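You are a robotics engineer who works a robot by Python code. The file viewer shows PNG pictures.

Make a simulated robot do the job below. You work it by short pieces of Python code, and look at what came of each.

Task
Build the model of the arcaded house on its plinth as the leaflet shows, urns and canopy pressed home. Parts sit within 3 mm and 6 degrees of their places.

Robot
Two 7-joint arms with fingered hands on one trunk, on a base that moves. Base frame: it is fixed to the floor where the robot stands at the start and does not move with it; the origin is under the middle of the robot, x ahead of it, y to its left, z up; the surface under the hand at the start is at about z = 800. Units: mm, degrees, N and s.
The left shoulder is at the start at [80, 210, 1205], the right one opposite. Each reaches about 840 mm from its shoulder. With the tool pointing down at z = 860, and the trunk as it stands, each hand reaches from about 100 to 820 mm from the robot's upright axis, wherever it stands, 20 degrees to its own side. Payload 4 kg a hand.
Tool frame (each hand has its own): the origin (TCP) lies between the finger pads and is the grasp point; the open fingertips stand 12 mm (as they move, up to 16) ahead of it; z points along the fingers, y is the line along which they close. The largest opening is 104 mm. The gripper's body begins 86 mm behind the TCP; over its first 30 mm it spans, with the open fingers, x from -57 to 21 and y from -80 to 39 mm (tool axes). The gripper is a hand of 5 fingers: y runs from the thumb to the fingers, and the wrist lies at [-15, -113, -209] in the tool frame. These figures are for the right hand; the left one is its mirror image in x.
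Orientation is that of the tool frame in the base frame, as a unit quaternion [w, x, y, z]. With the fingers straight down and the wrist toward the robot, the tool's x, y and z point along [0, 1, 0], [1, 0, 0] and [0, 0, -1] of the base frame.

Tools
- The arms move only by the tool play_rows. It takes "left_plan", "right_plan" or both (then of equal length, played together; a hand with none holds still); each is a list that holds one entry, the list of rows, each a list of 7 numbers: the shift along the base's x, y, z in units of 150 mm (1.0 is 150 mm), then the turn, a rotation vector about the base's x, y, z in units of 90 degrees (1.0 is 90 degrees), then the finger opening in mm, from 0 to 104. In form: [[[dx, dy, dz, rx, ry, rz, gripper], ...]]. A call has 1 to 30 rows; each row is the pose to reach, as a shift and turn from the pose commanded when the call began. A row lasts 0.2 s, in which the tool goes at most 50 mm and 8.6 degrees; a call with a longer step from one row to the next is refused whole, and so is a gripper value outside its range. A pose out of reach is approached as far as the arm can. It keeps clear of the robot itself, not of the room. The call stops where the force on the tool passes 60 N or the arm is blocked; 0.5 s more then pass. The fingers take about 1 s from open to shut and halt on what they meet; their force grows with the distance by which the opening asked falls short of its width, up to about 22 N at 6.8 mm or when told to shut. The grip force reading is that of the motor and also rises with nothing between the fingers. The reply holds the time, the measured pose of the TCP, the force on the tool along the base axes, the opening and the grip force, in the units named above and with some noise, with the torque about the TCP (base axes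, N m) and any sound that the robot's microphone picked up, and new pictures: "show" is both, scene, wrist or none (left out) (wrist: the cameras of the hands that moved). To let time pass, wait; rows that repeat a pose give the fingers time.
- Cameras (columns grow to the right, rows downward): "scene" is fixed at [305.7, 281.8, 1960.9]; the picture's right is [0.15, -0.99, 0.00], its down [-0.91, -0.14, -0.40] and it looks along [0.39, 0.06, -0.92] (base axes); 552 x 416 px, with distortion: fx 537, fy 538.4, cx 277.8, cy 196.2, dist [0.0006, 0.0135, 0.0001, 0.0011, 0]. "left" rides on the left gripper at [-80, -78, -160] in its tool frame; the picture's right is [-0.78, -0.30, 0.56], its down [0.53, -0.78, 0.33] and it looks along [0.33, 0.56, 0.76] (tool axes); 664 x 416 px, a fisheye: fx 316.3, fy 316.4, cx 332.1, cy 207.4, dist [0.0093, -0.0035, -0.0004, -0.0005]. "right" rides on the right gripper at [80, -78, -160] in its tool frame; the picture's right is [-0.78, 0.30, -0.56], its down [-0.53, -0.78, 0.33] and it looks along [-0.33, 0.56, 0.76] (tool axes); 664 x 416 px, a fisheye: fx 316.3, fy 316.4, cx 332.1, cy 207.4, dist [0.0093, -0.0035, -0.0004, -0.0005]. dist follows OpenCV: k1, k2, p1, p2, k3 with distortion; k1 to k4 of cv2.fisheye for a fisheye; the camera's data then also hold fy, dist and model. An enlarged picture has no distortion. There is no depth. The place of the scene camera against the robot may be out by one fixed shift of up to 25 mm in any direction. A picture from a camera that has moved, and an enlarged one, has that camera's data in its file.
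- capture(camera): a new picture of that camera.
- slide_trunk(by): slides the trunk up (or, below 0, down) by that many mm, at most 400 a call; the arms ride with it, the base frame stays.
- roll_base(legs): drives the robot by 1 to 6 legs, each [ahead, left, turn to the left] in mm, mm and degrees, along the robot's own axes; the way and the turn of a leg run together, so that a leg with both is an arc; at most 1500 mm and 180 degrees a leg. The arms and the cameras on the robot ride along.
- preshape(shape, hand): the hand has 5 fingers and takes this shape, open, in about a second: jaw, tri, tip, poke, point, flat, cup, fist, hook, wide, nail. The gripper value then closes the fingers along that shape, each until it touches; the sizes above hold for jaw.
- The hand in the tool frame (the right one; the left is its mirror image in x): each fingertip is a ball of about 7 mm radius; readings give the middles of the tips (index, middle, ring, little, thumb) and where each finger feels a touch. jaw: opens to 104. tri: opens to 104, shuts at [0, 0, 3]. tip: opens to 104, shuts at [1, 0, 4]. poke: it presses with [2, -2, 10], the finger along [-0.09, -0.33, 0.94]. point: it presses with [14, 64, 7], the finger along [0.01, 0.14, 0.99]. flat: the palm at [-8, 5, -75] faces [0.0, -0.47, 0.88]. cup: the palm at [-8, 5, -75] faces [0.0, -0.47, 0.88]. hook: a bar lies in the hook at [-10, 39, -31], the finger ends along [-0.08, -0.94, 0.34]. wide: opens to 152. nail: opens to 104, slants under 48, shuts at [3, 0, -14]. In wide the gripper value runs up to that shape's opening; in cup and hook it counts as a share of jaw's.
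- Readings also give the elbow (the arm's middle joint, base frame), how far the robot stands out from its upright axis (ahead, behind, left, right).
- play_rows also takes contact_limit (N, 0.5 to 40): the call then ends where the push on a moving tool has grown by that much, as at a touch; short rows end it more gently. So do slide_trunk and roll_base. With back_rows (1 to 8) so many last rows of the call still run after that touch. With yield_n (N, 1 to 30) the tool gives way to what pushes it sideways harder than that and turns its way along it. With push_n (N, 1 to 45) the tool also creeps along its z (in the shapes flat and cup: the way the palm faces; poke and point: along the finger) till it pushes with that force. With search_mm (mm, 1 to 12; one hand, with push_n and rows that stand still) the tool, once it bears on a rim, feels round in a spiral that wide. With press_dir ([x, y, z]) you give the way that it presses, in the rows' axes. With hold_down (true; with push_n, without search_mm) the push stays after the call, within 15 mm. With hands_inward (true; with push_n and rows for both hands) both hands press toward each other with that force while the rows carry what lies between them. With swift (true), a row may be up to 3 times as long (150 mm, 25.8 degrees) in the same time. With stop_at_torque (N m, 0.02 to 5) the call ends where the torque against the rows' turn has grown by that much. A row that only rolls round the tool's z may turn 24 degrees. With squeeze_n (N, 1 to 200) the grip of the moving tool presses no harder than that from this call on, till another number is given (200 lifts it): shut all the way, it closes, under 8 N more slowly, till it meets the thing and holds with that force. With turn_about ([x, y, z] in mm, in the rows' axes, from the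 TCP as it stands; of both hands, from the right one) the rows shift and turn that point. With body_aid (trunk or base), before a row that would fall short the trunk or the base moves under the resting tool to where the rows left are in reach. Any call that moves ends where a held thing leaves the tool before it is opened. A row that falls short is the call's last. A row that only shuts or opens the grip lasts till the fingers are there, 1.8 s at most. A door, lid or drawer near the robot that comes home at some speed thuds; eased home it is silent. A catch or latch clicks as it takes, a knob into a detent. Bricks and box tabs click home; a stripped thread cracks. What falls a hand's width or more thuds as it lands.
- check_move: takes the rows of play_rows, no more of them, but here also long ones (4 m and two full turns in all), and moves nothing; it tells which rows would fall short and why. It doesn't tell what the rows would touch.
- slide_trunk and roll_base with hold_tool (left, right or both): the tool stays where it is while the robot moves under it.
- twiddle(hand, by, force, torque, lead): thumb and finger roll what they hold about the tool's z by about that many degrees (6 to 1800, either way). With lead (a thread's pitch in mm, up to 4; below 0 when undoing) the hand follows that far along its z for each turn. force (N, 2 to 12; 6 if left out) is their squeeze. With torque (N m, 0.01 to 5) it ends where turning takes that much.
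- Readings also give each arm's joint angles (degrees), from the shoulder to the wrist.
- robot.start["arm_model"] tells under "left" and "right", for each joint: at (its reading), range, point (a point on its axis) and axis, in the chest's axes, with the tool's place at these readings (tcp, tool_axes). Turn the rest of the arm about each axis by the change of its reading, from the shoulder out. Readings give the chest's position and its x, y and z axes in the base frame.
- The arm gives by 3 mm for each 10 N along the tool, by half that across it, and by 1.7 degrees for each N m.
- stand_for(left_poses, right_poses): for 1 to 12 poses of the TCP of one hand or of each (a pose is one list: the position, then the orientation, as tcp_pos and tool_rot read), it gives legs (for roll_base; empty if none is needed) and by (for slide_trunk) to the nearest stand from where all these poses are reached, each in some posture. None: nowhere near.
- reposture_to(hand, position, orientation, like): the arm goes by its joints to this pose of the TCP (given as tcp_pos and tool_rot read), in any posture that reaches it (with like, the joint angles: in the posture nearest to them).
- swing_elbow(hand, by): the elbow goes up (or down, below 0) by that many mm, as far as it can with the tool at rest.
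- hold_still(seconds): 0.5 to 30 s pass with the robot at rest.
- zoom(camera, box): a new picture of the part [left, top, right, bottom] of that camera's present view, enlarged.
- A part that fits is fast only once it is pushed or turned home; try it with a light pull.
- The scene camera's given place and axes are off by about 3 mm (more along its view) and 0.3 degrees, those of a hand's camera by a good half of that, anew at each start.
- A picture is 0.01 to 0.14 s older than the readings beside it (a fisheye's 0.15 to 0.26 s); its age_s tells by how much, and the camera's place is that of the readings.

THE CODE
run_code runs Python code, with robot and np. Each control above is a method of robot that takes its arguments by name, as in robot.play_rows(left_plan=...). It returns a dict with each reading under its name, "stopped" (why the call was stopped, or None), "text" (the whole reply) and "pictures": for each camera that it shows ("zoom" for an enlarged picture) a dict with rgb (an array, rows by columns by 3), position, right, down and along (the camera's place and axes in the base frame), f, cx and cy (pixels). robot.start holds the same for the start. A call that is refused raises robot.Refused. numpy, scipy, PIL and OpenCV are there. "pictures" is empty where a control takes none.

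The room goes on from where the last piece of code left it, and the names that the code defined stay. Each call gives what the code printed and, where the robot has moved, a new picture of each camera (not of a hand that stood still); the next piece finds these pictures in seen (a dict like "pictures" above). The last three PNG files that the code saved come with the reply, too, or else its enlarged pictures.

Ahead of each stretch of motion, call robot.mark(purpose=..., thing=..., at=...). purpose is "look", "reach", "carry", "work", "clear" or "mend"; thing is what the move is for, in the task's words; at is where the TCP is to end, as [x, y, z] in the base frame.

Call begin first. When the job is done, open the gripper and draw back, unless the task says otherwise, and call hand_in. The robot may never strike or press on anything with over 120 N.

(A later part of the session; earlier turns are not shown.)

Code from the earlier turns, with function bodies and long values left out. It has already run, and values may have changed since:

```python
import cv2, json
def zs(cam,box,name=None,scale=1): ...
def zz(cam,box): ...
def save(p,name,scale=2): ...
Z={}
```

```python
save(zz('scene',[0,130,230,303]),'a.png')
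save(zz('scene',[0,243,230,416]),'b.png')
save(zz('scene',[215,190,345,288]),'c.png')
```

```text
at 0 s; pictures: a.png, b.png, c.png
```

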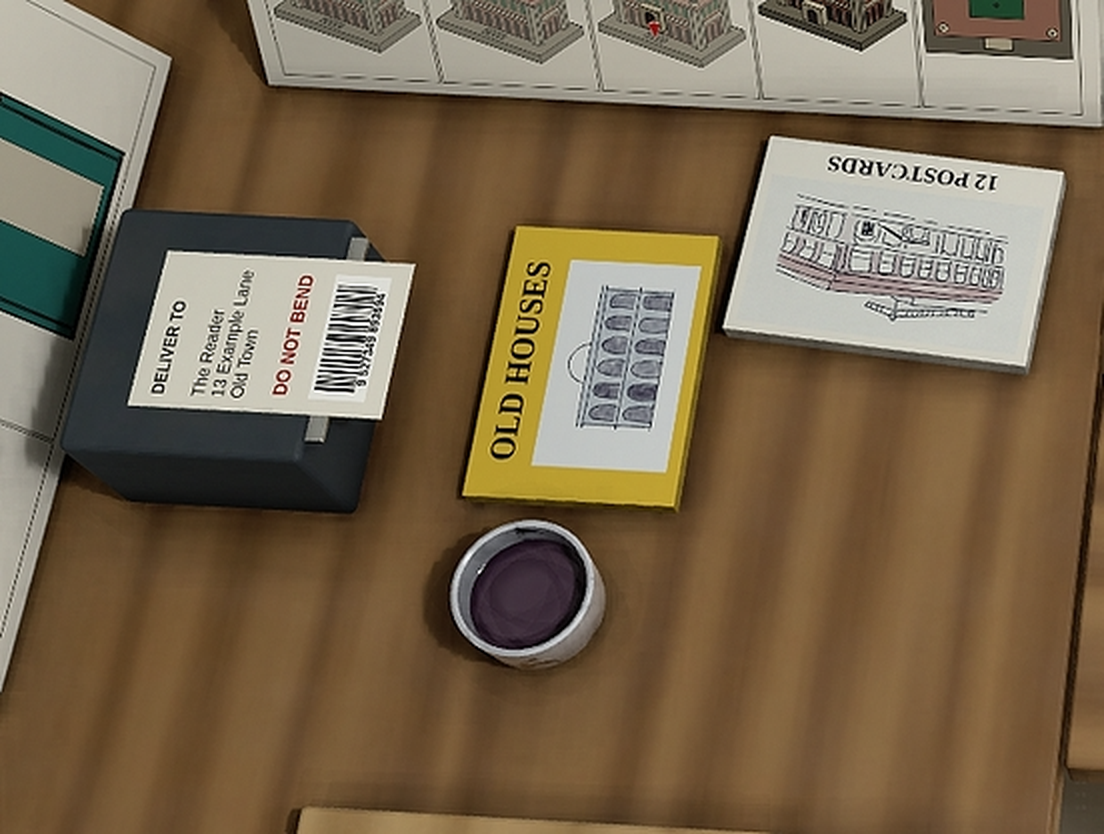

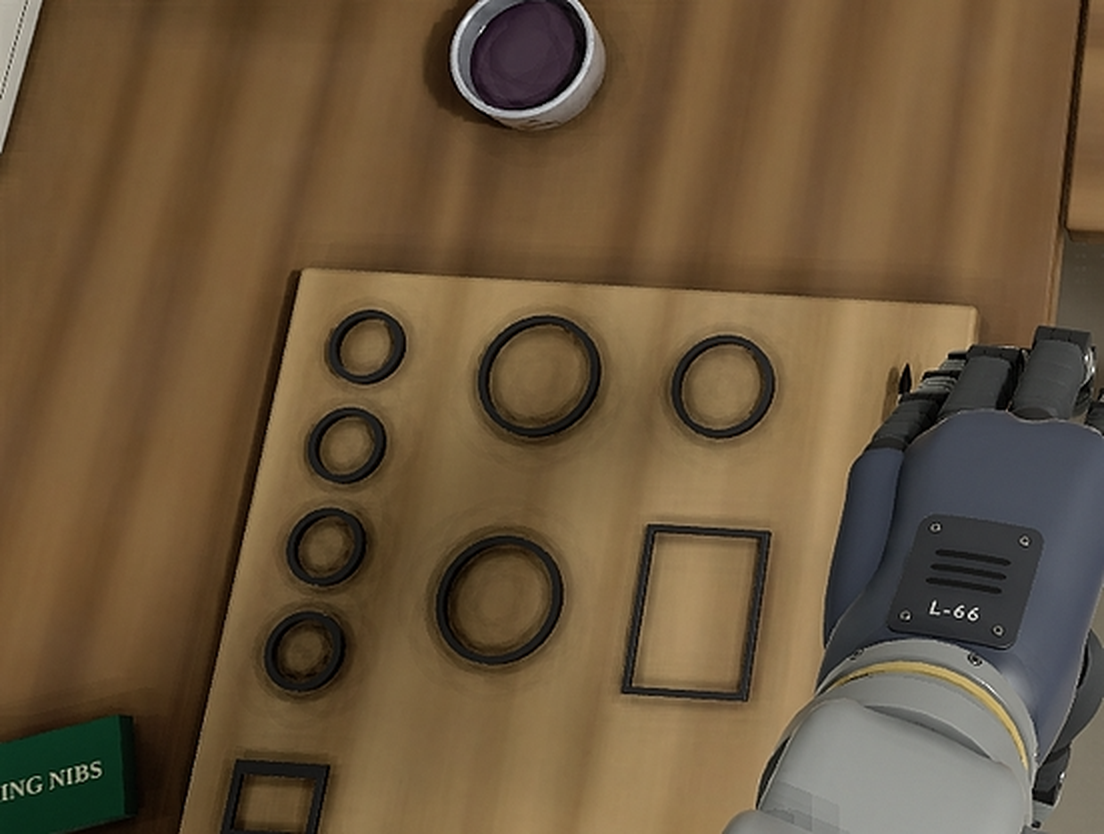

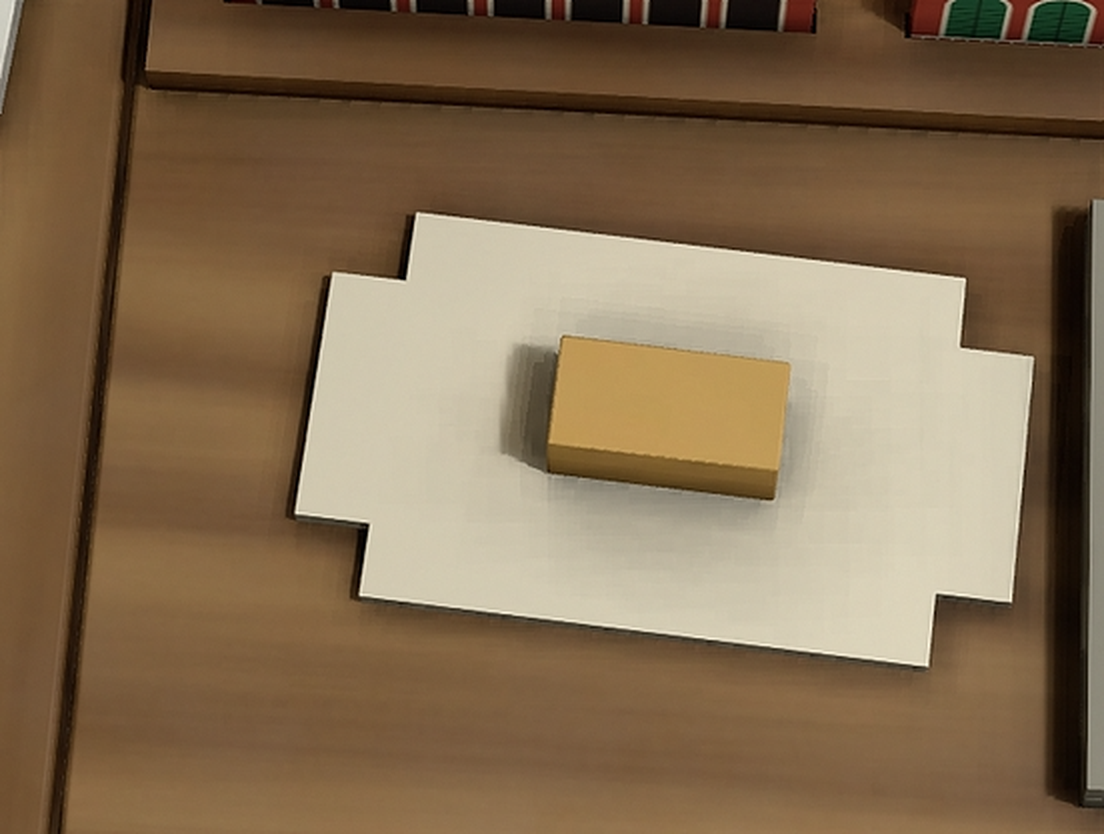

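```python
from scipy.optimize import least_squares
from scipy.spatial.transform import Rotation as Rot
from scipy.ndimage import map_coordinates, gaussian_filter
np.set_printoptions(precision=2,suppress=True,linewidth=160)
def camR(p):
    M=np.array([p['right'],p['down'],p['along']],float)
    U,S,Vt=np.linalg.svd(M); return U@Vt   # rows: cam axes
def ray(p,u,v):
    d=camR(p).T@np.array([(u-p['cx'])/p['f'],(v-p['cy'])/p['f'],1.]); return np.array(p['position'],float),d/np.linalg.norm(d)
def onz(p,u,v,z):
    o,d=ray(p,u,v); return o+d*(z-o[2])/d[2]
def proj(p,X):
    X=np.atleast_2d(X); c=(X-p['position'])@camR(p).T
    if p.get('model')=='fisheye':
        r=np.hypot(c[:,0],c[:,1]); th=np.arctan2(r,c[:,2]); k=p['dist']
        td=th*(1+k[0]*th**2+k[1]*th**4+k[2]*th**6+k[3]*th**8)
        return np.c_[p['cx']+p['f']*td*c[:,0]/r,p['cy']+p['fy']*td*c[:,1]/r]
    return np.c_[p['cx']+p['f']*c[:,0]/c[:,2],p['cy']+p.get('fy',p['f'])*c[:,1]/c[:,2]]
def tri(obs):
    A=np.zeros((3,3));b=np.zeros(3);R=[]
    for p,u,v in obs:
        o,d=ray(p,u,v);M=np.eye(3)-np.outer(d,d);A+=M;b+=M@o;R.append((o,M))
    X=np.linalg.solve(A,b)
    return X,[float(np.linalg.norm(M@(X-o))) for o,M in R]
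print({k:v for k,v in robot.start['pictures']['right'].items() if k!='rgb'})
Z['rp']=zz('right',[70,75,275,255]); save(Z['rp'],'a.png',1.5)
Z['lp']=zz('left',[420,10,570,130]); save(Z['lp'],'b.png',1.5)
for k in ['rp','lp']: print({a:b for a,b in Z[k].items() if a!='rgb'},Z[k]['rgb'].shape)
print(json.dumps(robot.start['arm_model'],default=lambda a:np.array(a).tolist()))
```

```text
{'position': array([ 493.1,    7.6, 1202.6]), 'right': array([ 0.3 , -0.78,  0.56]), 'down': array([-0.78, -0.53, -0.33]), 'along': array([ 0.55, -0.34, -0.76]), 'f': 316.3, 'cx': 332.1, 'cy': 207.4, 'fy': 316.4, 'dist': array([ 0.01, -0.  , -0.  , -0.  ]), 'model': 'fisheye', 'age_s': 0.201}
{'position': array([ 493.1,    7.6, 1202.6]), 'right': array([ 0.3 , -0.78,  0.56]), 'down': array([-0.78, -0.53, -0.33]), 'along': array([ 0.55, -0.34, -0.76]), 'f': 665.6, 'cx': 786.1, 'cy': 464.2, 'age_s': 0.201} (664, 664, 3)
{'position': array([ 297.8,  288.6, 1279.4]), 'right': array([-0.3 , -0.78, -0.56]), 'down': array([-0.78,  0.53, -0.33]), 'along': array([ 0.55,  0.33, -0.76]), 'f': 792.2, 'cx': -230.5, 'cy': 804.2, 'age_s': 0.208} (664, 664, 3)
{"left": {"at": [-104.38, -66.48, 146.88, 117.48, 71.19, -115.33, 15.62], "range": [[-107.0, 107.0], [-66.0, 124.0], [-147.0, 147.0], [2.0, 147.0], [-164.0, 164.0], [-115.0, 115.0], [-172.0, 172.0]], "point": [[77.0, 208.3, 70.6], [77.2, 208.4, 0.6], [97.7, 288.4, -35.2], [133.5, 471.3, -134.0], [165.7, 430.3, -50.9], [254.7, 380.5, 125.8], [296.9, 380.6, 69.9]], "axis": [[-0.0024, -0.0013, 1.0], [-0.9687, 0.2483, -0.002], [-0.2286, -0.8888, 0.3973], [0.7583, -0.4185, -0.4998], [-0.4361, 0.2442, -0.8661], [-0.2141, -0.963, -0.1638], [-0.6034, -0.0015, 0.7974]], "slides": [false, false, false, false, false, false, false], "tcp": [368.6, 365.9, -83.2],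 "tool_axes": [[-0.0007, 1.0, 0.0013], [1.0, 0.0007, 0.002], [0.002, 0.0013, -1.0]]}, "right": {"at": [-23.28, 52.38, 7.41, 89.74, -16.51, -104.86, 7.25], "range": [[-107.0, 107.0], [-66.0, 124.0], [-147.0, 147.0], [2.0, 147.0], [-164.0, 164.0], [-115.0, 115.0], [-172.0, 172.0]], "point": [[77.0, -211.7, 70.0], [77.2, -211.6, 0.0], [142.8, -183.3, -54.7], [283.8, -119.8, -198.2], [327.6, -114.5, -110.7], [451.8, -89.7, 49.3], [494.1, -89.7, -6.5]], "axis": [[0.0024, 0.0013, -1.0], [0.3953, -0.9186, -0.0003], [0.729, 0.3139, -0.6083], [0.3199, -0.9419, -0.1027], [0.6085, 0.1212, 0.7843], [0.1003, -0.9921, 0.0755], [0.6048, 0.0006, -0.7964]], "slides": [false, false, false, false, false, false, false], "tcp": [566.0, -74.6, -159.5], "tool_axes": [[0.0002, 1.0, 0.0009], [1.0, -0.0002, 0.0037], [0.0037, 0.0009, -1.0]]}}
at 0 s; pictures: a.png, b.png
```

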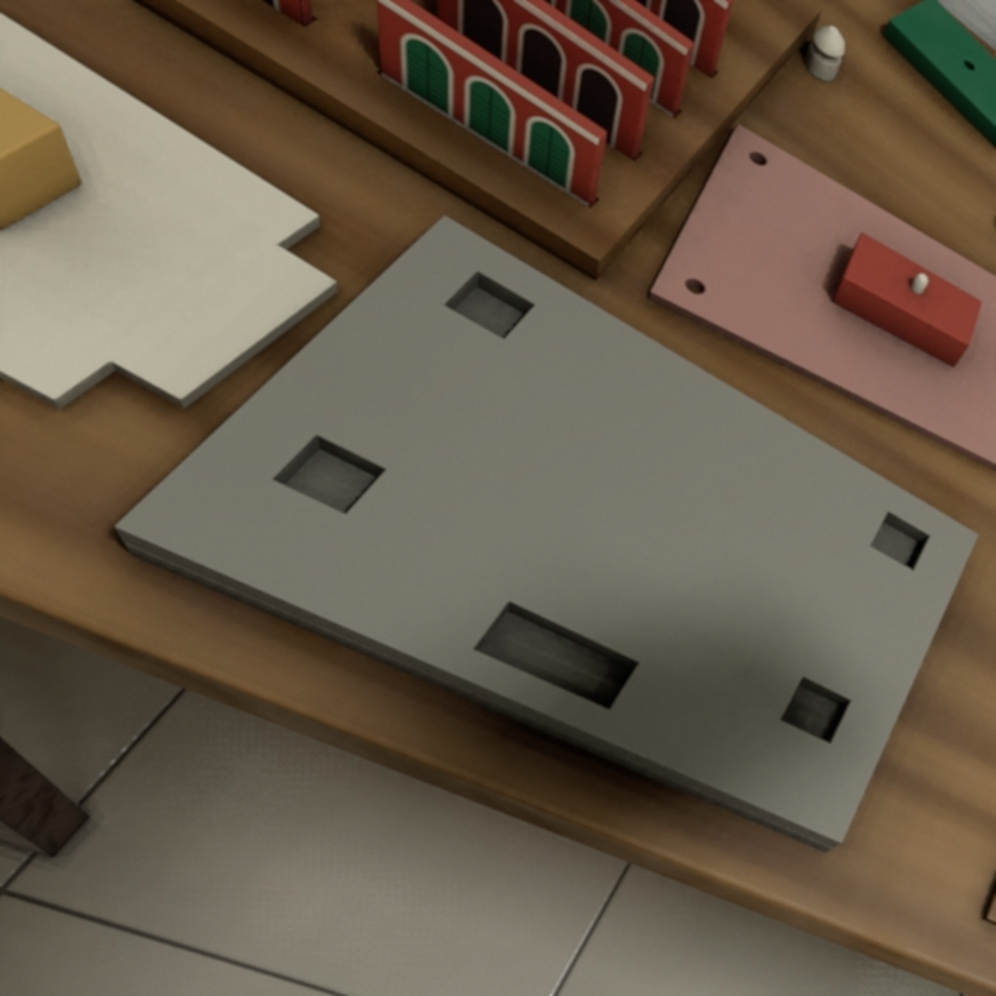

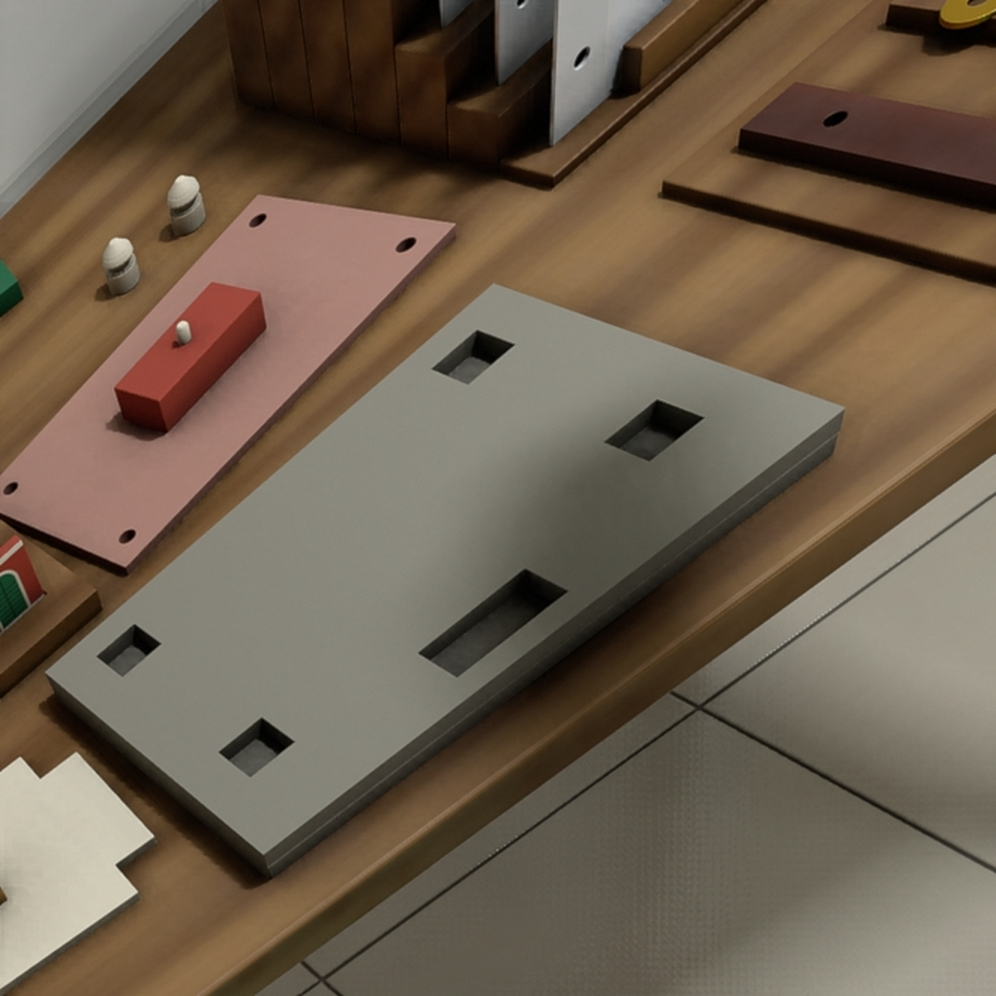

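```python
SC={'plinth':2,'roof':2,'urns':2,'posts':2,'wallsL':2,'wallsS':2,'s1':2,'rp':1.5,'lp':1.5,'r1':1.6,'l1':1.6}
CAM={k:('right' if k in('rp','r1') else 'left' if k in ('lp','l1') else 'scene') for k in SC}
O={}
def add(k,names,pts):
    for n,(U,V) in zip(names,pts):
        O.setdefault(n,[]).append((k,(U+.5)/SC[k]-.5,(V+.5)/SC[k]-.5))
nm=['pFL','pFR','pNR','pNL']+[f'{s}{i}' for s in ['sFL','sFR','sNL','sNR','slot'] for i in range(4)]
add('plinth',nm,[(77,76),(984,124),(1028,741),(70,689),(152,131),(236,136),(236,214),(152,209),(827,168),(910,172),(915,250),(831,246),(152,473),(237,478),(238,561),(152,557),(847,511),(933,516),(938,600),(850,595),(452,585),(638,595),(640,680),(453,669)])
add('rp',nm,[(445,215),(979,535),(840,842),(115,527),(479,272),(534,305),(504,338),(446,304),(889,512),(929,538),(913,570),(871,545),(317,435),(385,470),(346,513),(274,478),(804,677),(851,701),(831,743),(781,718),(510,602),(639,663),(610,709),(475,648)])
add('lp',nm,[(47,674),(494,284),(845,409),(266,855),(98,655),(135,624),(161,644),(124,676),(432,368),(478,330),(515,345),(468,384),(219,752),(262,718),(294,742),(251,777),(605,442),(657,400),(704,418),(651,461),(419,653),(526,569),(568,591),(458,677)])
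h=['hFL','hNL','hFR','hNR']
add('r1',h+['can','u1','u2','u3'],[(449,579),(370,740),(835,803),(798,959),(714,462),(541,414),(789,640),(864,698)])
add('l1',h+['can','u1','u2','u3','t1','t2','t3','t4'],[(641,452),(759,500),(891,180),(1041,205),(570,276),(541,373),(748,200),(817,137),(65,608),(127,543),(193,474),(260,402)])
add('roof',h,[(110,256),(172,633),(876,202),(960,575)])
add('urns',['can','u1','u2','u3'],[(402,256),(127,496),(758,613),(961,629)])
add('posts',['t1','t2','t3','t4'],[(138,168),(405,181),(673,193),(940,207)])
pn=['po0','po1','po2','po3']
add('wallsS',pn,[(394,122),(616,110),(628,195),(405,209)])
add('r1',pn,[(344,139),(466,228),(447,257),(325,166)])
add('l1',pn,[(381,436),(438,376),(457,391),(398,453)])
rb=['rb0','rb1','rb2','rb3']
add('roof',rb,[(392,319),(683,298),(710,430),(415,452)])
add('r1',rb,[(580,672),(731,761),(715,812),(558,722)])
add('l1',rb,[(746,349),(846,243),(894,253),(793,366)])
add('wallsS',['w4a','w4b'],[(292,472),(702,490)]); add('r1',['w4a','w4b'],[(180,212),(414,383)]); add('l1',['w4a','w4b'],[(421,526),(539,415)])
add('wallsL',['W1a','W1b'],[(130,569),(979,614)]); add('l1',['W1a','W1b'],[(240,873),(475,657)])
def corr(p,c):
    q=dict(p); R=camR(p); dR=Rot.from_rotvec(np.radians(c[3:6])).as_matrix()
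    R2=R@dR.T
    q['position']=np.array(p['position'],float)+c[:3]; q['right'],q['down'],q['along']=R2
    return q
names=list(O)
X0=np.array([tri([(Z[k],u,v) for k,u,v in O[n]])[0] for n in names])
cams=['scene','right','left']
def res(x):
    C={c:x[6*i:6*i+6] for i,c in enumerate(cams)}; X=x[18:].reshape(-1,3); r=[]
    P={k:corr(Z[k],C[CAM[k]]) for k in SC}
    for n,Xi in zip(names,X):
        for k,u,v in O[n]: r+=list((proj(P[k],Xi)[0]-[u,v])/0.6)
    r+=list(C['scene'][:3]/15)+list(C['scene'][3:]/0.3)
    for c in cams[1:]: r+=list(C[c][:3]/1.5)+list(C[c][3:]/0.2)
    zs_=[X[names.index(n)][2] for n in nm]; r+=list((np.array(zs_)-np.mean(zs_))/0.1)
    zs_=[X[names.index(n)][2] for n in h]; r+=list((np.array(zs_)-np.mean(zs_))/0.1)
    return np.array(r)
s=least_squares(res,np.r_[np.zeros(18),X0.ravel()],loss='soft_l1')
print(s.x[:18].reshape(3,6), np.sqrt(np.mean(s.fun**2)))
PT=dict(zip(names,s.x[18:].reshape(-1,3)))
for n in names: print(n,PT[n])
C0={c:s.x[6*i:6*i+6] for i,c in enumerate(cams)}
```

```text
[[-2.49 -8.75 -9.08  0.13  0.19 -0.05]
 [ 0.81  0.55 -0.79 -0.04 -0.06 -0.1 ]
 [-0.77 -0.46  0.9  -0.01  0.03  0.02]] 0.9394717396308412
pFL [763.74 193.87 818.34]
pFR [784.44 -36.01 818.34]
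pNR [625.01 -50.25 818.34]
pNL [603.95 179.48 818.34]
sFL0 [751.53 172.85 818.34]
sFL1 [753.07 152.4  818.35]
sFL2 [732.47 150.66 818.35]
sFL3 [730.81 171.13 818.35]
sFR0 [766.61   2.8  818.34]
sFR1 [768.15 -17.86 818.34]
sFR2 [747.68 -19.59 818.35]
sFR3 [746.01   1.15 818.35]
sNL0 [661.31 165.02 818.34]
sNL1 [662.91 144.36 818.34]
sNL2 [642.42 142.46 818.35]
sNL3 [640.52 163.08 818.35]
sNR0 [676.66  -5.39 818.33]
sNR1 [678.41 -26.02 818.34]
sNR2 [657.76 -27.89 818.35]
sNR3 [655.8   -7.15 818.35]
slot0 [643.77  89.56 818.33]
slot1 [647.68  44.75 818.34]
slot2 [627.14  43.03 818.35]
slot3 [623.17  87.79 818.34]
hFL [906.19 143.14 804.97]
hNL [818.15 122.81 804.97]
hFR [944.21 -23.   804.98]
hNR [856.21 -43.31 804.97]
can [1069.02  103.99  810.69]
u1 [994.51 157.17 825.18]
u2 [985.72  30.73 825.51]
u3 [987.61  -9.13 826.05]
t1 [969.5  439.22 931.1 ]
t2 [974.03 389.33 930.88]
t3 [978.93 339.24 930.5 ]
t4 [982.44 289.42 931.49]
po0 [988.7  246.79 864.51]
po1 [998.08 204.06 863.86]
po2 [980.28 200.3  861.79]
po3 [970.13 242.72 863.41]
rb0 [889.61  84.11 824.61]
rb1 [904.32  21.98 823.43]
rb2 [872.67  15.74 825.53]
rb3 [858.95  77.31 824.22]
w4a [915.22 257.53 852.44]
w4b [922.13 178.83 853.52]
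W1a [791.49 432.97 851.63]
W1b [804.65 273.94 853.44]
at 0 s; pictures: none, as the robot has not moved
```

```python
Z['l2']=zz('left',[275,10,375,110]); save(Z['l2'],'a.png',1.5)
Z['l3']=zz('left',[300,35,420,140]); save(Z['l3'],'b.png',1.5)
Z['r2']=zz('right',[0,20,130,150]); save(Z['r2'],'c.png',1.5)
for k in ['l2','l3','r2']: print({a:b for a,b in Z[k].items() if a!='rgb'},Z[k]['rgb'].shape)
```

```text
{'position': array([ 297.8,  288.6, 1279.4]), 'right': array([-0.3 , -0.78, -0.56]), 'down': array([-0.78,  0.53, -0.33]), 'along': array([ 0.55,  0.33, -0.76]), 'f': 1626.0, 'cx': 375.1, 'cy': 1180.4, 'age_s': 0.208} (664, 664, 3)
{'position': array([ 297.8,  288.6, 1279.4]), 'right': array([-0.3 , -0.78, -0.56]), 'down': array([-0.78,  0.53, -0.33]), 'along': array([ 0.55,  0.33, -0.76]), 'f': 1543.3, 'cx': 174.3, 'cy': 979.3, 'age_s': 0.208} (664, 664, 3)
{'position': array([ 493.1,    7.6, 1202.6]), 'right': array([ 0.3 , -0.78,  0.56]), 'down': array([-0.78, -0.53, -0.33]), 'along': array([ 0.55, -0.34, -0.76]), 'f': 343.7, 'cx': 737.0, 'cy': 737.0, 'age_s': 0.201} (664, 664, 3)
at 0 s; pictures: a.png, b.png, c.png
```

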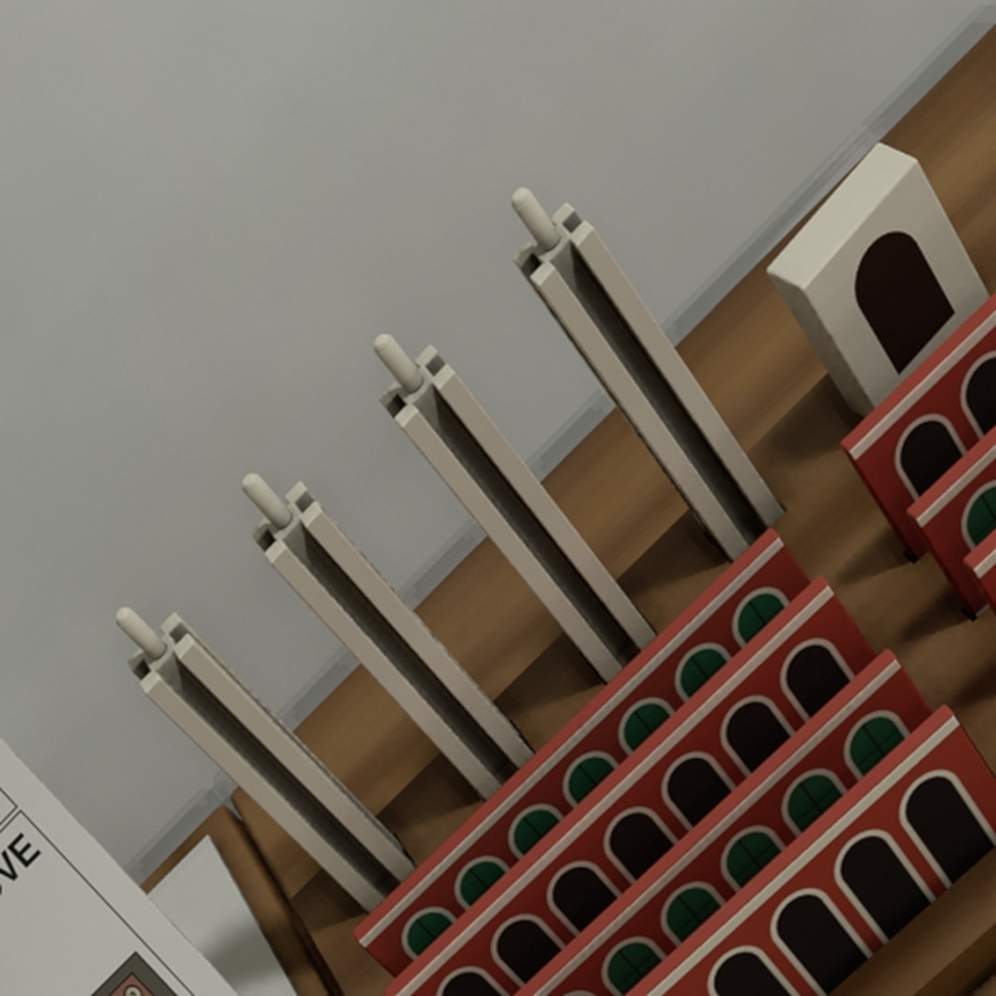

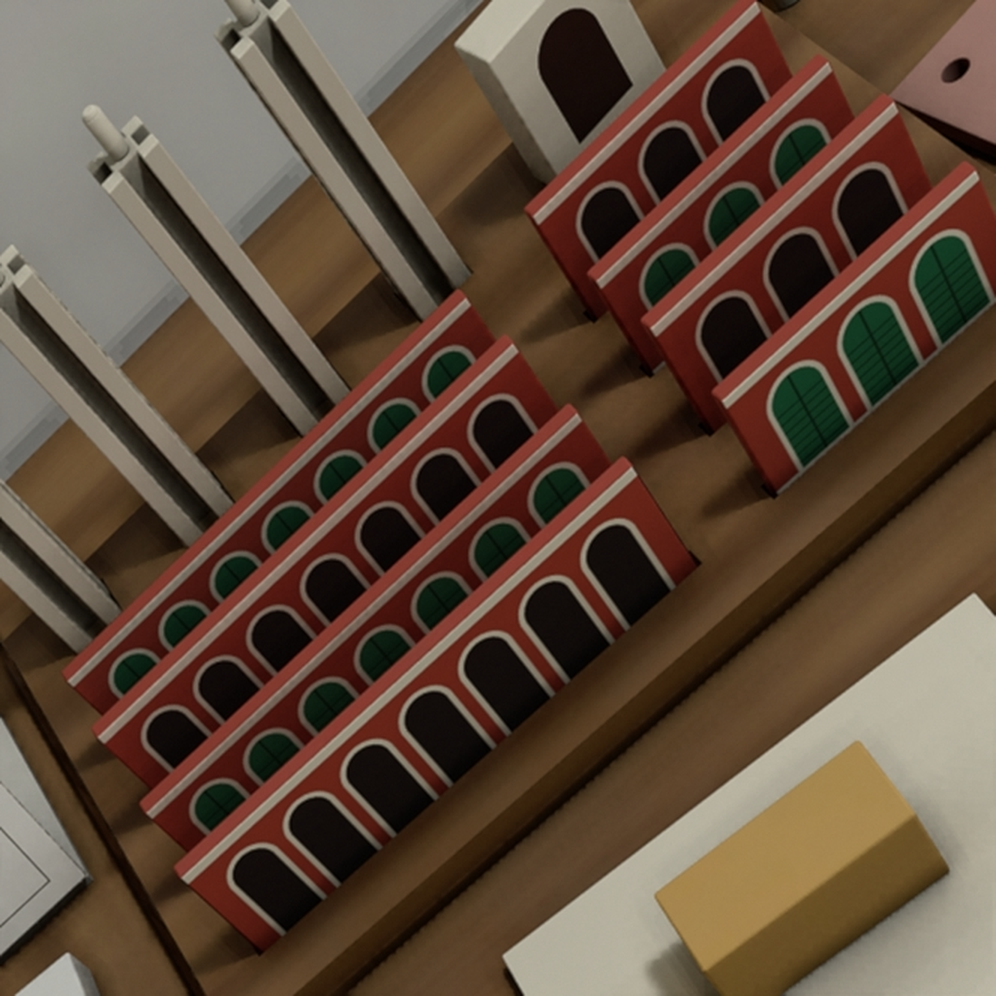

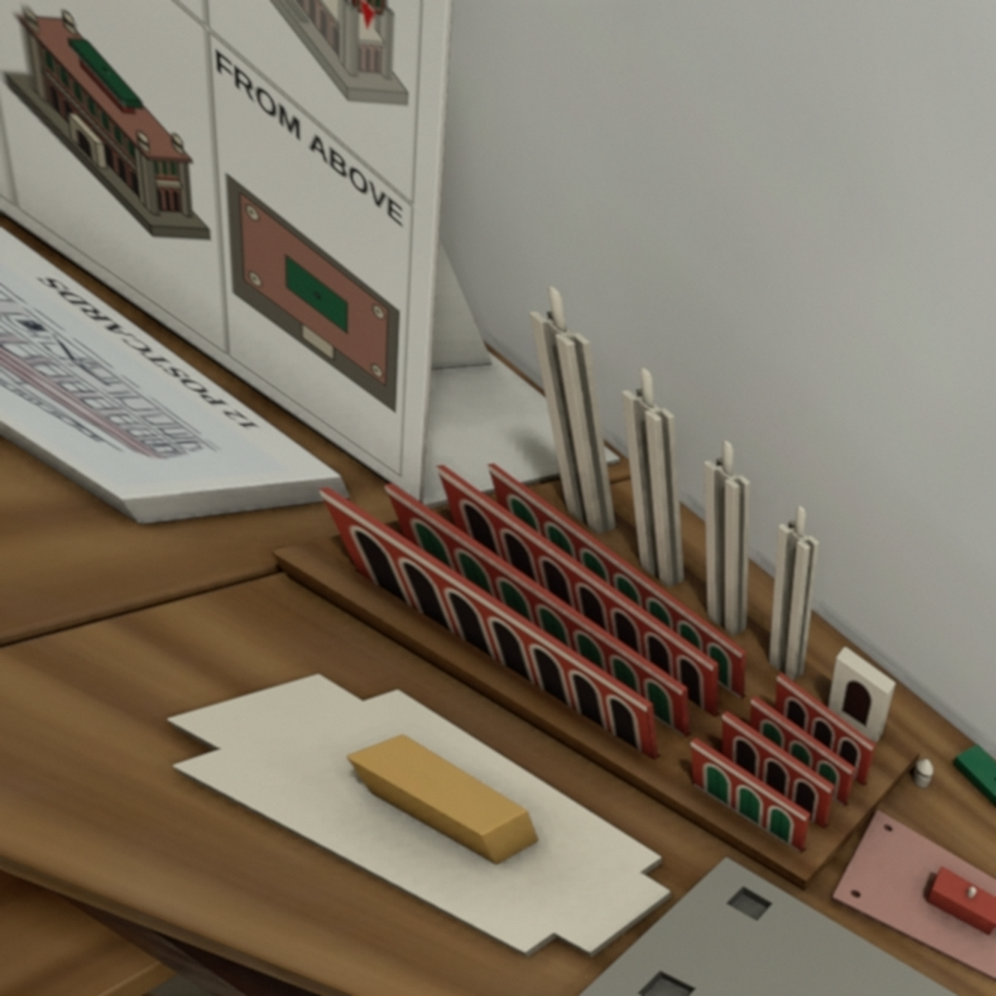

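```python
Z['floor']=zz('scene',[215,190,345,288])
SC.update(l2=1.5,l3=1.5,r2=1.5,floor=2); CAM.update(l2='left',l3='left',r2='right',floor='scene')
def P(k): return corr(Z[k],C0[CAM[k]])
def T(*obs):
    X,e=tri([(P(k),(U+.5)/SC[k]-.5,(V+.5)/SC[k]-.5) for k,U,V in obs]); return X,np.round(e,1)
def OZ(k,U,V,z): return onz(P(k),(U+.5)/SC[k]-.5,(V+.5)/SC[k]-.5,z)
yaw0=np.radians(5.15)
Rz=lambda a: Rot.from_euler('z',a,degrees=True).as_matrix()
H0=np.mean([PT[f'{s}{i}'] for s in ['sFL','sFR','sNL','sNR'] for i in range(4)],0); print(H0)
def tb(X): 
    Y=Rz(-5.15)@(X-[H0[0],H0[1],0]); return Y
for n,o in dict(p2NL=[('posts',351,268),('l2',271,559)],p2NR=[('posts',456,274),('l2',321,510)],p2FL=[('posts',356,181),('l2',252,534)],p2FR=[('posts',461,186),('l2',301,481)],
   p4NL=[('posts',881,296),('l2',539,286)],p4NR=[('posts',986,301),('l2',592,230)],p4FR=[('posts',991,211),('l2',567,202)],
   p4baseNR=[('posts',952,583),('l2',785,513)],p1tip=[('posts',138,168),('l2',123,611),('r2',555,289)],p4tip=[('posts',940,207),('l2',520,193),('r2',801,508)],
   W1NL=[('wallsL',130,569),('l3',183,879)],W1NR=[('wallsL',979,614),('l3',634,470)],W1FL=[('wallsL',132,544),('l3',174,868)],W1FR=[('wallsL',981,589),('l3',624,456)],W1base=[('wallsL',138,661),('l3',262,950)],
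   W2NL=[('wallsL',148,406),('l3',149,816)],W2NR=[('wallsL',984,450),('l3',580,417)],
   W3NL=[('wallsL',162,229),('l3',101,741)],W3NR=[('wallsL',991,271),('l3',515,348)],
   W4NL=[('wallsL',179,74),('l3',70,685)],W4NR=[('wallsL',996,116),('l3',466,300)],
   yFL=[('floor',562,335),('l3',655,896)],yFR=[('floor',791,362),('l3',859,740)],yNR=[('floor',779,469),('l3',916,813)],yNL=[('floor',548,443),('l3',704,972)],ybNR=[('floor',775,499),('l3',949,871)],
   fl=[('floor',966,278),('l3',975,594),('rp',319,213)],
   ).items():
    X,e=T(*o); print(n,X,tb(X),e)
for n,(U,V) in enumerate([(415,212),(966,278),(961,348),(1035,356),(1012,602),(936,593),(929,665),(360,595),(369,522),(294,514),(331,271),(406,280)]):
    print(n,OZ('floor',U,V,804))
for (U,V) in [(356,181),(387,183),(430,185),(461,186),(351,243),(382,245),(425,248),(457,250),(351,268),(382,270),(424,272),(456,274),(377,205),(433,208),(383,249),(424,251),(391,215),(420,217)]:
    print(U,V,tb(OZ('posts',U,V,914)))
```

```text
[704.51  72.63 818.34]
p2NL [962.4  398.12 917.12] [286.07 301.03 917.12] [0.1 0.1]
p2NR [964.37 378.85 916.4 ] [286.3  281.67 916.4 ] [0.6 0.6]
p2FL [982.96 400.58 915.19] [306.77 301.64 915.19] [0.3 0.3]
p2FR [984.38 380.7  915.72] [306.4  281.71 915.72] [0.4 0.4]
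p4NL [971.5  298.57 915.98] [286.2  201.07 915.98] [0.2 0.2]
p4NR [973.16 279.21 916.18] [286.11 181.64 916.18] [0.6 0.6]
p4FR [993.39 280.44 915.82] [306.37 181.04 915.82] [0.4 0.4]
p4baseNR [973.06 278.65 811.59] [285.96 181.09 811.59] [0.4 0.4]
p1tip [968.45 439.06 932.99] [295.77 341.26 932.99] [0.2 0.4 0.5]
p4tip [981.59 289.42 932.78] [295.43 191.05 932.78] [0.  0.2 0.2]
W1NL [791.2  433.1  852.16] [118.7  351.23 852.16] [0.3 0.3]
W1NR [805.65 274.48 851.32] [118.85 191.96 851.32] [0.5 0.5]
W1FL [795.73 433.62 853.43] [123.26 351.35 853.43] [0.4 0.4]
W1FR [809.77 274.64 853.57] [122.97 191.75 853.57] [0.4 0.4]
W1base [789.18 433.07 814.18] [116.69 351.38 814.18] [0.4 0.4]
W2NL [827.63 436.51 847.09] [155.28 351.36 847.09] [0.4 0.4]
W2NR [841.77 277.69 846.89] [155.11 191.92 846.89] [0.4 0.4]
W3NL [863.63 439.77 850.79] [191.43 351.38 850.79] [0.3 0.3]
W3NR [877.82 281.11 850.9 ] [191.32 192.09 850.9 ] [0.6 0.6]
W4NL [899.6  443.08 846.97] [227.55 351.45 846.97] [0.5 0.5]
W4NR [912.7  284.39 848.65] [226.36 192.22 848.65] [0.7 0.7]
yFL [701.41 328.18 829.38] [ 19.85 254.8  829.38] [0.3 0.3]
yFR [702.76 268.14 829.38] [ 15.81 194.88 829.38] [0.3 0.3]
yNR [673.25 267.52 829.74] [-13.64 196.91 829.74] [0.2 0.2]
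yNL [671.36 327.51 830.12] [-10.13 256.83 830.12] [0.3 0.3]
ybNR [673.26 267.73 804.48] [-13.61 197.12 804.48] [0.5 0.5]
fl [742.28 224.59 804.38] [ 51.26 147.96 804.38] [0.3 0.4 0.6]
0 [739.48 373.49 804.  ]
1 [742.25 224.32 804.  ]
2 [722.28 223.46 804.  ]
3 [722.91 203.73 804.  ]
4 [654.57 202.61 804.  ]
5 [654.1  222.46 804.  ]
6 [634.63 222.08 804.  ]
7 [631.67 370.88 804.  ]
8 [651.59 371.75 804.  ]
9 [650.88 391.59 804.  ]
10 [719.42 393.13 804.  ]
11 [719.81 372.81 804.  ]
356 181 [307.57 301.44 914.  ]
387 183 [307.44 295.51 914.  ]
430 185 [307.45 287.31 914.  ]
461 186 [307.55 281.4  914.  ]
351 243 [293.65 301.48 914.  ]
382 245 [293.53 295.58 914.  ]
425 248 [293.31 287.4  914.  ]
457 250 [293.2  281.32 914.  ]
351 268 [288.09 301.12 914.  ]
382 270 [287.97 295.23 914.  ]
424 272 [287.97 287.27 914.  ]
456 274 [287.86 281.2  914.  ]
377 205 [302.41 297.1  914.  ]
433 208 [302.32 286.43 914.  ]
383 249 [292.65 295.34 914.  ]
424 251 [292.64 287.55 914.  ]
391 215 [300.32 294.3  914.  ]
420 217 [300.17 288.77 914.  ]
at 0 s; pictures: 028_zoom.png
```

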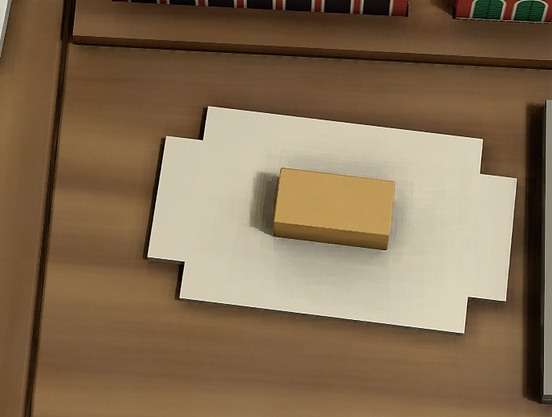

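```python
R0=np.array([[0,1,0],[1,0,0],[0,0,-1.]]).T
def Ryaw(a): return Rz(a)@R0
def q_of(R):
    q=Rot.from_matrix(R).as_quat(); return [float(q[3]),float(q[0]),float(q[1]),float(q[2])]
def R_of(q): return Rot.from_quat([q[1],q[2],q[3],q[0]]).as_matrix()
def pose(x,y,z,a): return [x,y,z]+q_of(Ryaw(a))
A=[pose(968,439,885,5),pose(968,439,1030,5),pose(667,-17,885,5),pose(667,-17,1010,5),pose(652,153,1010,5),pose(660,68,865,5),pose(712,-12,865,-85),pose(697,157,980,-85),pose(685,298,820,0),pose(900,360,840,5)]
B=[pose(1069,104,812,-8),pose(987,-9,812,5),pose(881,50,815,13),pose(994,157,812,5),pose(667,-17,950,5),pose(635,66,860,5)]
for S in (A,B,A[:4]+B+A[6:8]):
    r=robot.stand_for(left_poses=S); print(r['text'] if isinstance(r,dict) and 'text' in r else r)
# own kinematics
AM=robot.start['arm_model']['left']
def fk(q,am=AM):
    Rr=np.eye(3); t=np.zeros(3); pts=[]
    for qi,a,pt,ax in zip(q,am['at'],am['point'],am['axis']):
        pt=np.array(pt);ax=np.array(ax)/np.linalg.norm(ax)
        pts.append(Rr@pt+t)
        Ri=Rot.from_rotvec(ax*np.radians(qi-a)).as_matrix()
        t=Rr@(pt-Ri@pt)+t; Rr=Rr@Ri
    return Rr@np.array(am['tcp'])+t, Rr@np.array(am['tool_axes']).T, pts
rng=np.array(AM['range'])
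def ik(Xc,Rc,q0=np.array([20,50,-10,90,15,-90,-7.])):
    def f(q):
        x,R,_=fk(q); return np.r_[x-Xc,Rot.from_matrix(R@Rc.T).as_rotvec()*200,(q-q0)*0.01]
    s=least_squares(f,q0,bounds=(rng[:,0],rng[:,1])); return s.x,np.linalg.norm(s.fun[:6])
for base in [(300,0,0,1205),(340,0,0,1205),(340,0,0,1290)]:
    print(base)
    for p_ in A+B:
        Rb=Rz(base[2]); Xc=Rb.T@(np.array(p_[:3])-[base[0],base[1],base[3]])
        q,e=ik(Xc,Rb.T@R_of(p_[3:])); print('  ',p_[:3],np.round(q),round(e,1),np.round(fk(q)[2][3]))
```

```text
legs: [[225.0, 150.0, 0.0], [0.0, 0.0, -30.0]]
by: 0.0
legs: [[525.0, 0.0, 0.0]]
by: 0.0
legs: [[375.0, 75.0, 0.0], [0.0, 0.0, -15.0]]
by: 0.0
(300, 0, 0, 1205)
   [968, 439, 885] [ 29.  57.  -7.  43.  18. -65. -21.] 0.0 [ 286.  326. -181.]
   [968, 439, 1030] [ 29.  70.  -6.  48.  18. -82. -17.] 0.0 [ 317.  343. -121.]
   [667, -17, 885] [ -17.   16.  -39.  112.  -23. -104.   52.] 0.0 [ 144.  202. -292.]
   [667, -17, 1010] [ -70.   37.   22.  116.  -48. -115.   19.] 0.0 [ 126.   51. -251.]
   [652, 153, 1010] [ -65.   37.   52.  140.  -42. -115.  -20.] 0.0 [ 136.   46. -246.]
   [660, 68, 865] [ -4.  -3. -34. 123. -26. -91.  35.] 0.0 [  45.  222. -298.]
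   [712, -12, 865] [  4.  25. -28.  94.  43. -93. -50.] 0.0 [ 186.  226. -279.]
   [697, 157, 980] [  39.   40.  -36.  106.   71. -115.  -48.] 0.0 [ 210.  331. -239.]
   [685, 298, 820] [ 28.  -7.   0. 116.  17. -77. -27.] 0.0 [  28.  182. -295.]
   [900, 360, 840] [ 26.  35.  -8.  71.  13. -70. -13.] 0.0 [ 216.  280. -257.]
   [1069, 104, 812] [ -7.  71. -13.   2.  13. -34.  -0.] 11.9 [ 353.  179. -116.]
   [987, -9, 812] [-18.  57. -21.  30.  -6. -55.  41.] 0.0 [ 310.  142. -178.]
   [881, 50, 815] [ -9.  32. -24.  72. -13. -75.  45.] 0.0 [ 223.  195. -262.]
   [994, 157, 812] [  1.  48. -16.  46.   1. -57.  18.] 0.0 [ 286.  218. -215.]
   [667, -17, 950] [ -38.   24.  -16.  116.  -27. -115.   42.] 0.0 [ 162.  151. -282.]
   [635, 66, 860] [ -6.  -9. -35. 125. -30. -89.  37.] 0.0 [  17.  226. -293.]
(340, 0, 0, 1205)
   [968, 439, 885] [ 31.  49.  -6.  57.  18. -71. -21.] 0.0 [ 258.  321. -211.]
   [968, 439, 1030] [ 31.  63.  -6.  61.  18. -89. -17.] 0.0 [ 298.  344. -151.]
   [667, -17, 885] [ -19.   11.  -44.  117.  -27. -107.   55.] 0.0 [ 124.  207. -296.]
   [667, -17, 1010] [ -85.   36.   31.  121.  -57. -115.   18.] 0.0 [  83.   44. -251.]
   [652, 153, 1010] [ -77.   39.   57.  147.  -49. -115.  -23.] 0.5 [ 102.   30. -240.]
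   [660, 68, 865] [ -7. -11. -35. 128. -32. -90.  37.] 0.0 [   4.  229. -290.]
   [712, -12, 865] [  5.  18. -30. 103.  41. -95. -48.] 0.0 [ 154.  226. -290.]
   [697, 157, 980] [  47.   37.  -43.  114.   75. -115.  -44.] 0.0 [ 183.  343. -246.]
   [685, 298, 820] [ 29. -15.   4. 122.  21. -76. -32.] 0.0 [  -4.  162. -285.]
   [900, 360, 840] [ 28.  28.  -7.  81.  13. -73. -15.] 0.0 [ 186.  269. -273.]
   [1069, 104, 812] [ -5.  59. -14.  25.  10. -47.   4.] 0.0 [ 324.  194. -170.]
   [987, -9, 812] [-16.  48. -22.  47.  -8. -63.  42.] 0.0 [ 281.  158. -215.]
   [881, 50, 815] [ -8.  26. -26.  81. -15. -79.  46.] 0.0 [ 193.  202. -277.]
   [994, 157, 812] [  3.  39. -17.  60.  -0. -62.  18.] 0.0 [ 252.  224. -244.]
   [667, -17, 950] [ -64.   20.    6.  121.  -38. -115.   38.] 0.0 [ 112.  134. -289.]
   [635, 66, 860] [-10. -17. -36. 130. -36. -88.  40.] 0.0 [ -22.  238. -282.]
(340, 0, 0, 1290)
   [968, 439, 885] [ 31.  45.  -6.  47.  19. -58. -26.] 0.0 [ 245.  312. -226.]
   [968, 439, 1030] [ 31.  54.  -6.  60.  18. -79. -19.] 0.0 [ 274.  330. -192.]
   [667, -17, 885] [-14.  -1. -44. 107. -33. -88.  59.] 0.0 [  62.  227. -299.]
   [667, -17, 1010] [ -34.   16.  -27.  119.  -29. -115.   50.] 0.0 [ 139.  178. -292.]
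   [652, 153, 1010] [  3. -12. -24. 144. -19. -98.  15.] 0.0 [  -1.  212. -290.]
   [660, 68, 865] [ -4. -21. -32. 116. -34. -68.  40.] 0.0 [ -46.  227. -273.]
   [712, -12, 865] [  6.  10. -29.  93.  37. -83. -60.] 0.0 [ 113.  222. -298.]
   [697, 157, 980] [  44.   18.  -36.  111.   55. -115.  -64.] 0.0 [ 127.  272. -289.]
   [685, 298, 820] [ 27. -19.   5. 108.  23. -59. -38.] 0.0 [ -24.  155. -278.]
   [900, 360, 840] [ 28.  24.  -7.  70.  14. -59. -19.] 0.0 [ 167.  259. -282.]
   [1069, 104, 812] [ -8.  62. -13.   2.  12. -26.   0.] 8.4 [ 332.  179. -156.]
   [987, -9, 812] [-19.  48. -22.  29. -11. -48.  49.] 0.0 [ 279.  148. -214.]
   [881, 50, 815] [ -8.  22. -26.  69. -19. -65.  52.] 0.0 [ 176.  203. -283.]
   [994, 157, 812] [  1.  37. -16.  46.  -3. -47.  21.] 0.0 [ 245.  218. -249.]
   [667, -17, 950] [ -17.    8.  -44.  115.  -29. -103.   56.] 0.0 [ 107.  214. -299.]
   [635, 66, 860] [ -6. -26. -32. 117. -38. -66.  44.] 0.0 [ -68.  234. -261.]
at 0 s; pictures: scene
```

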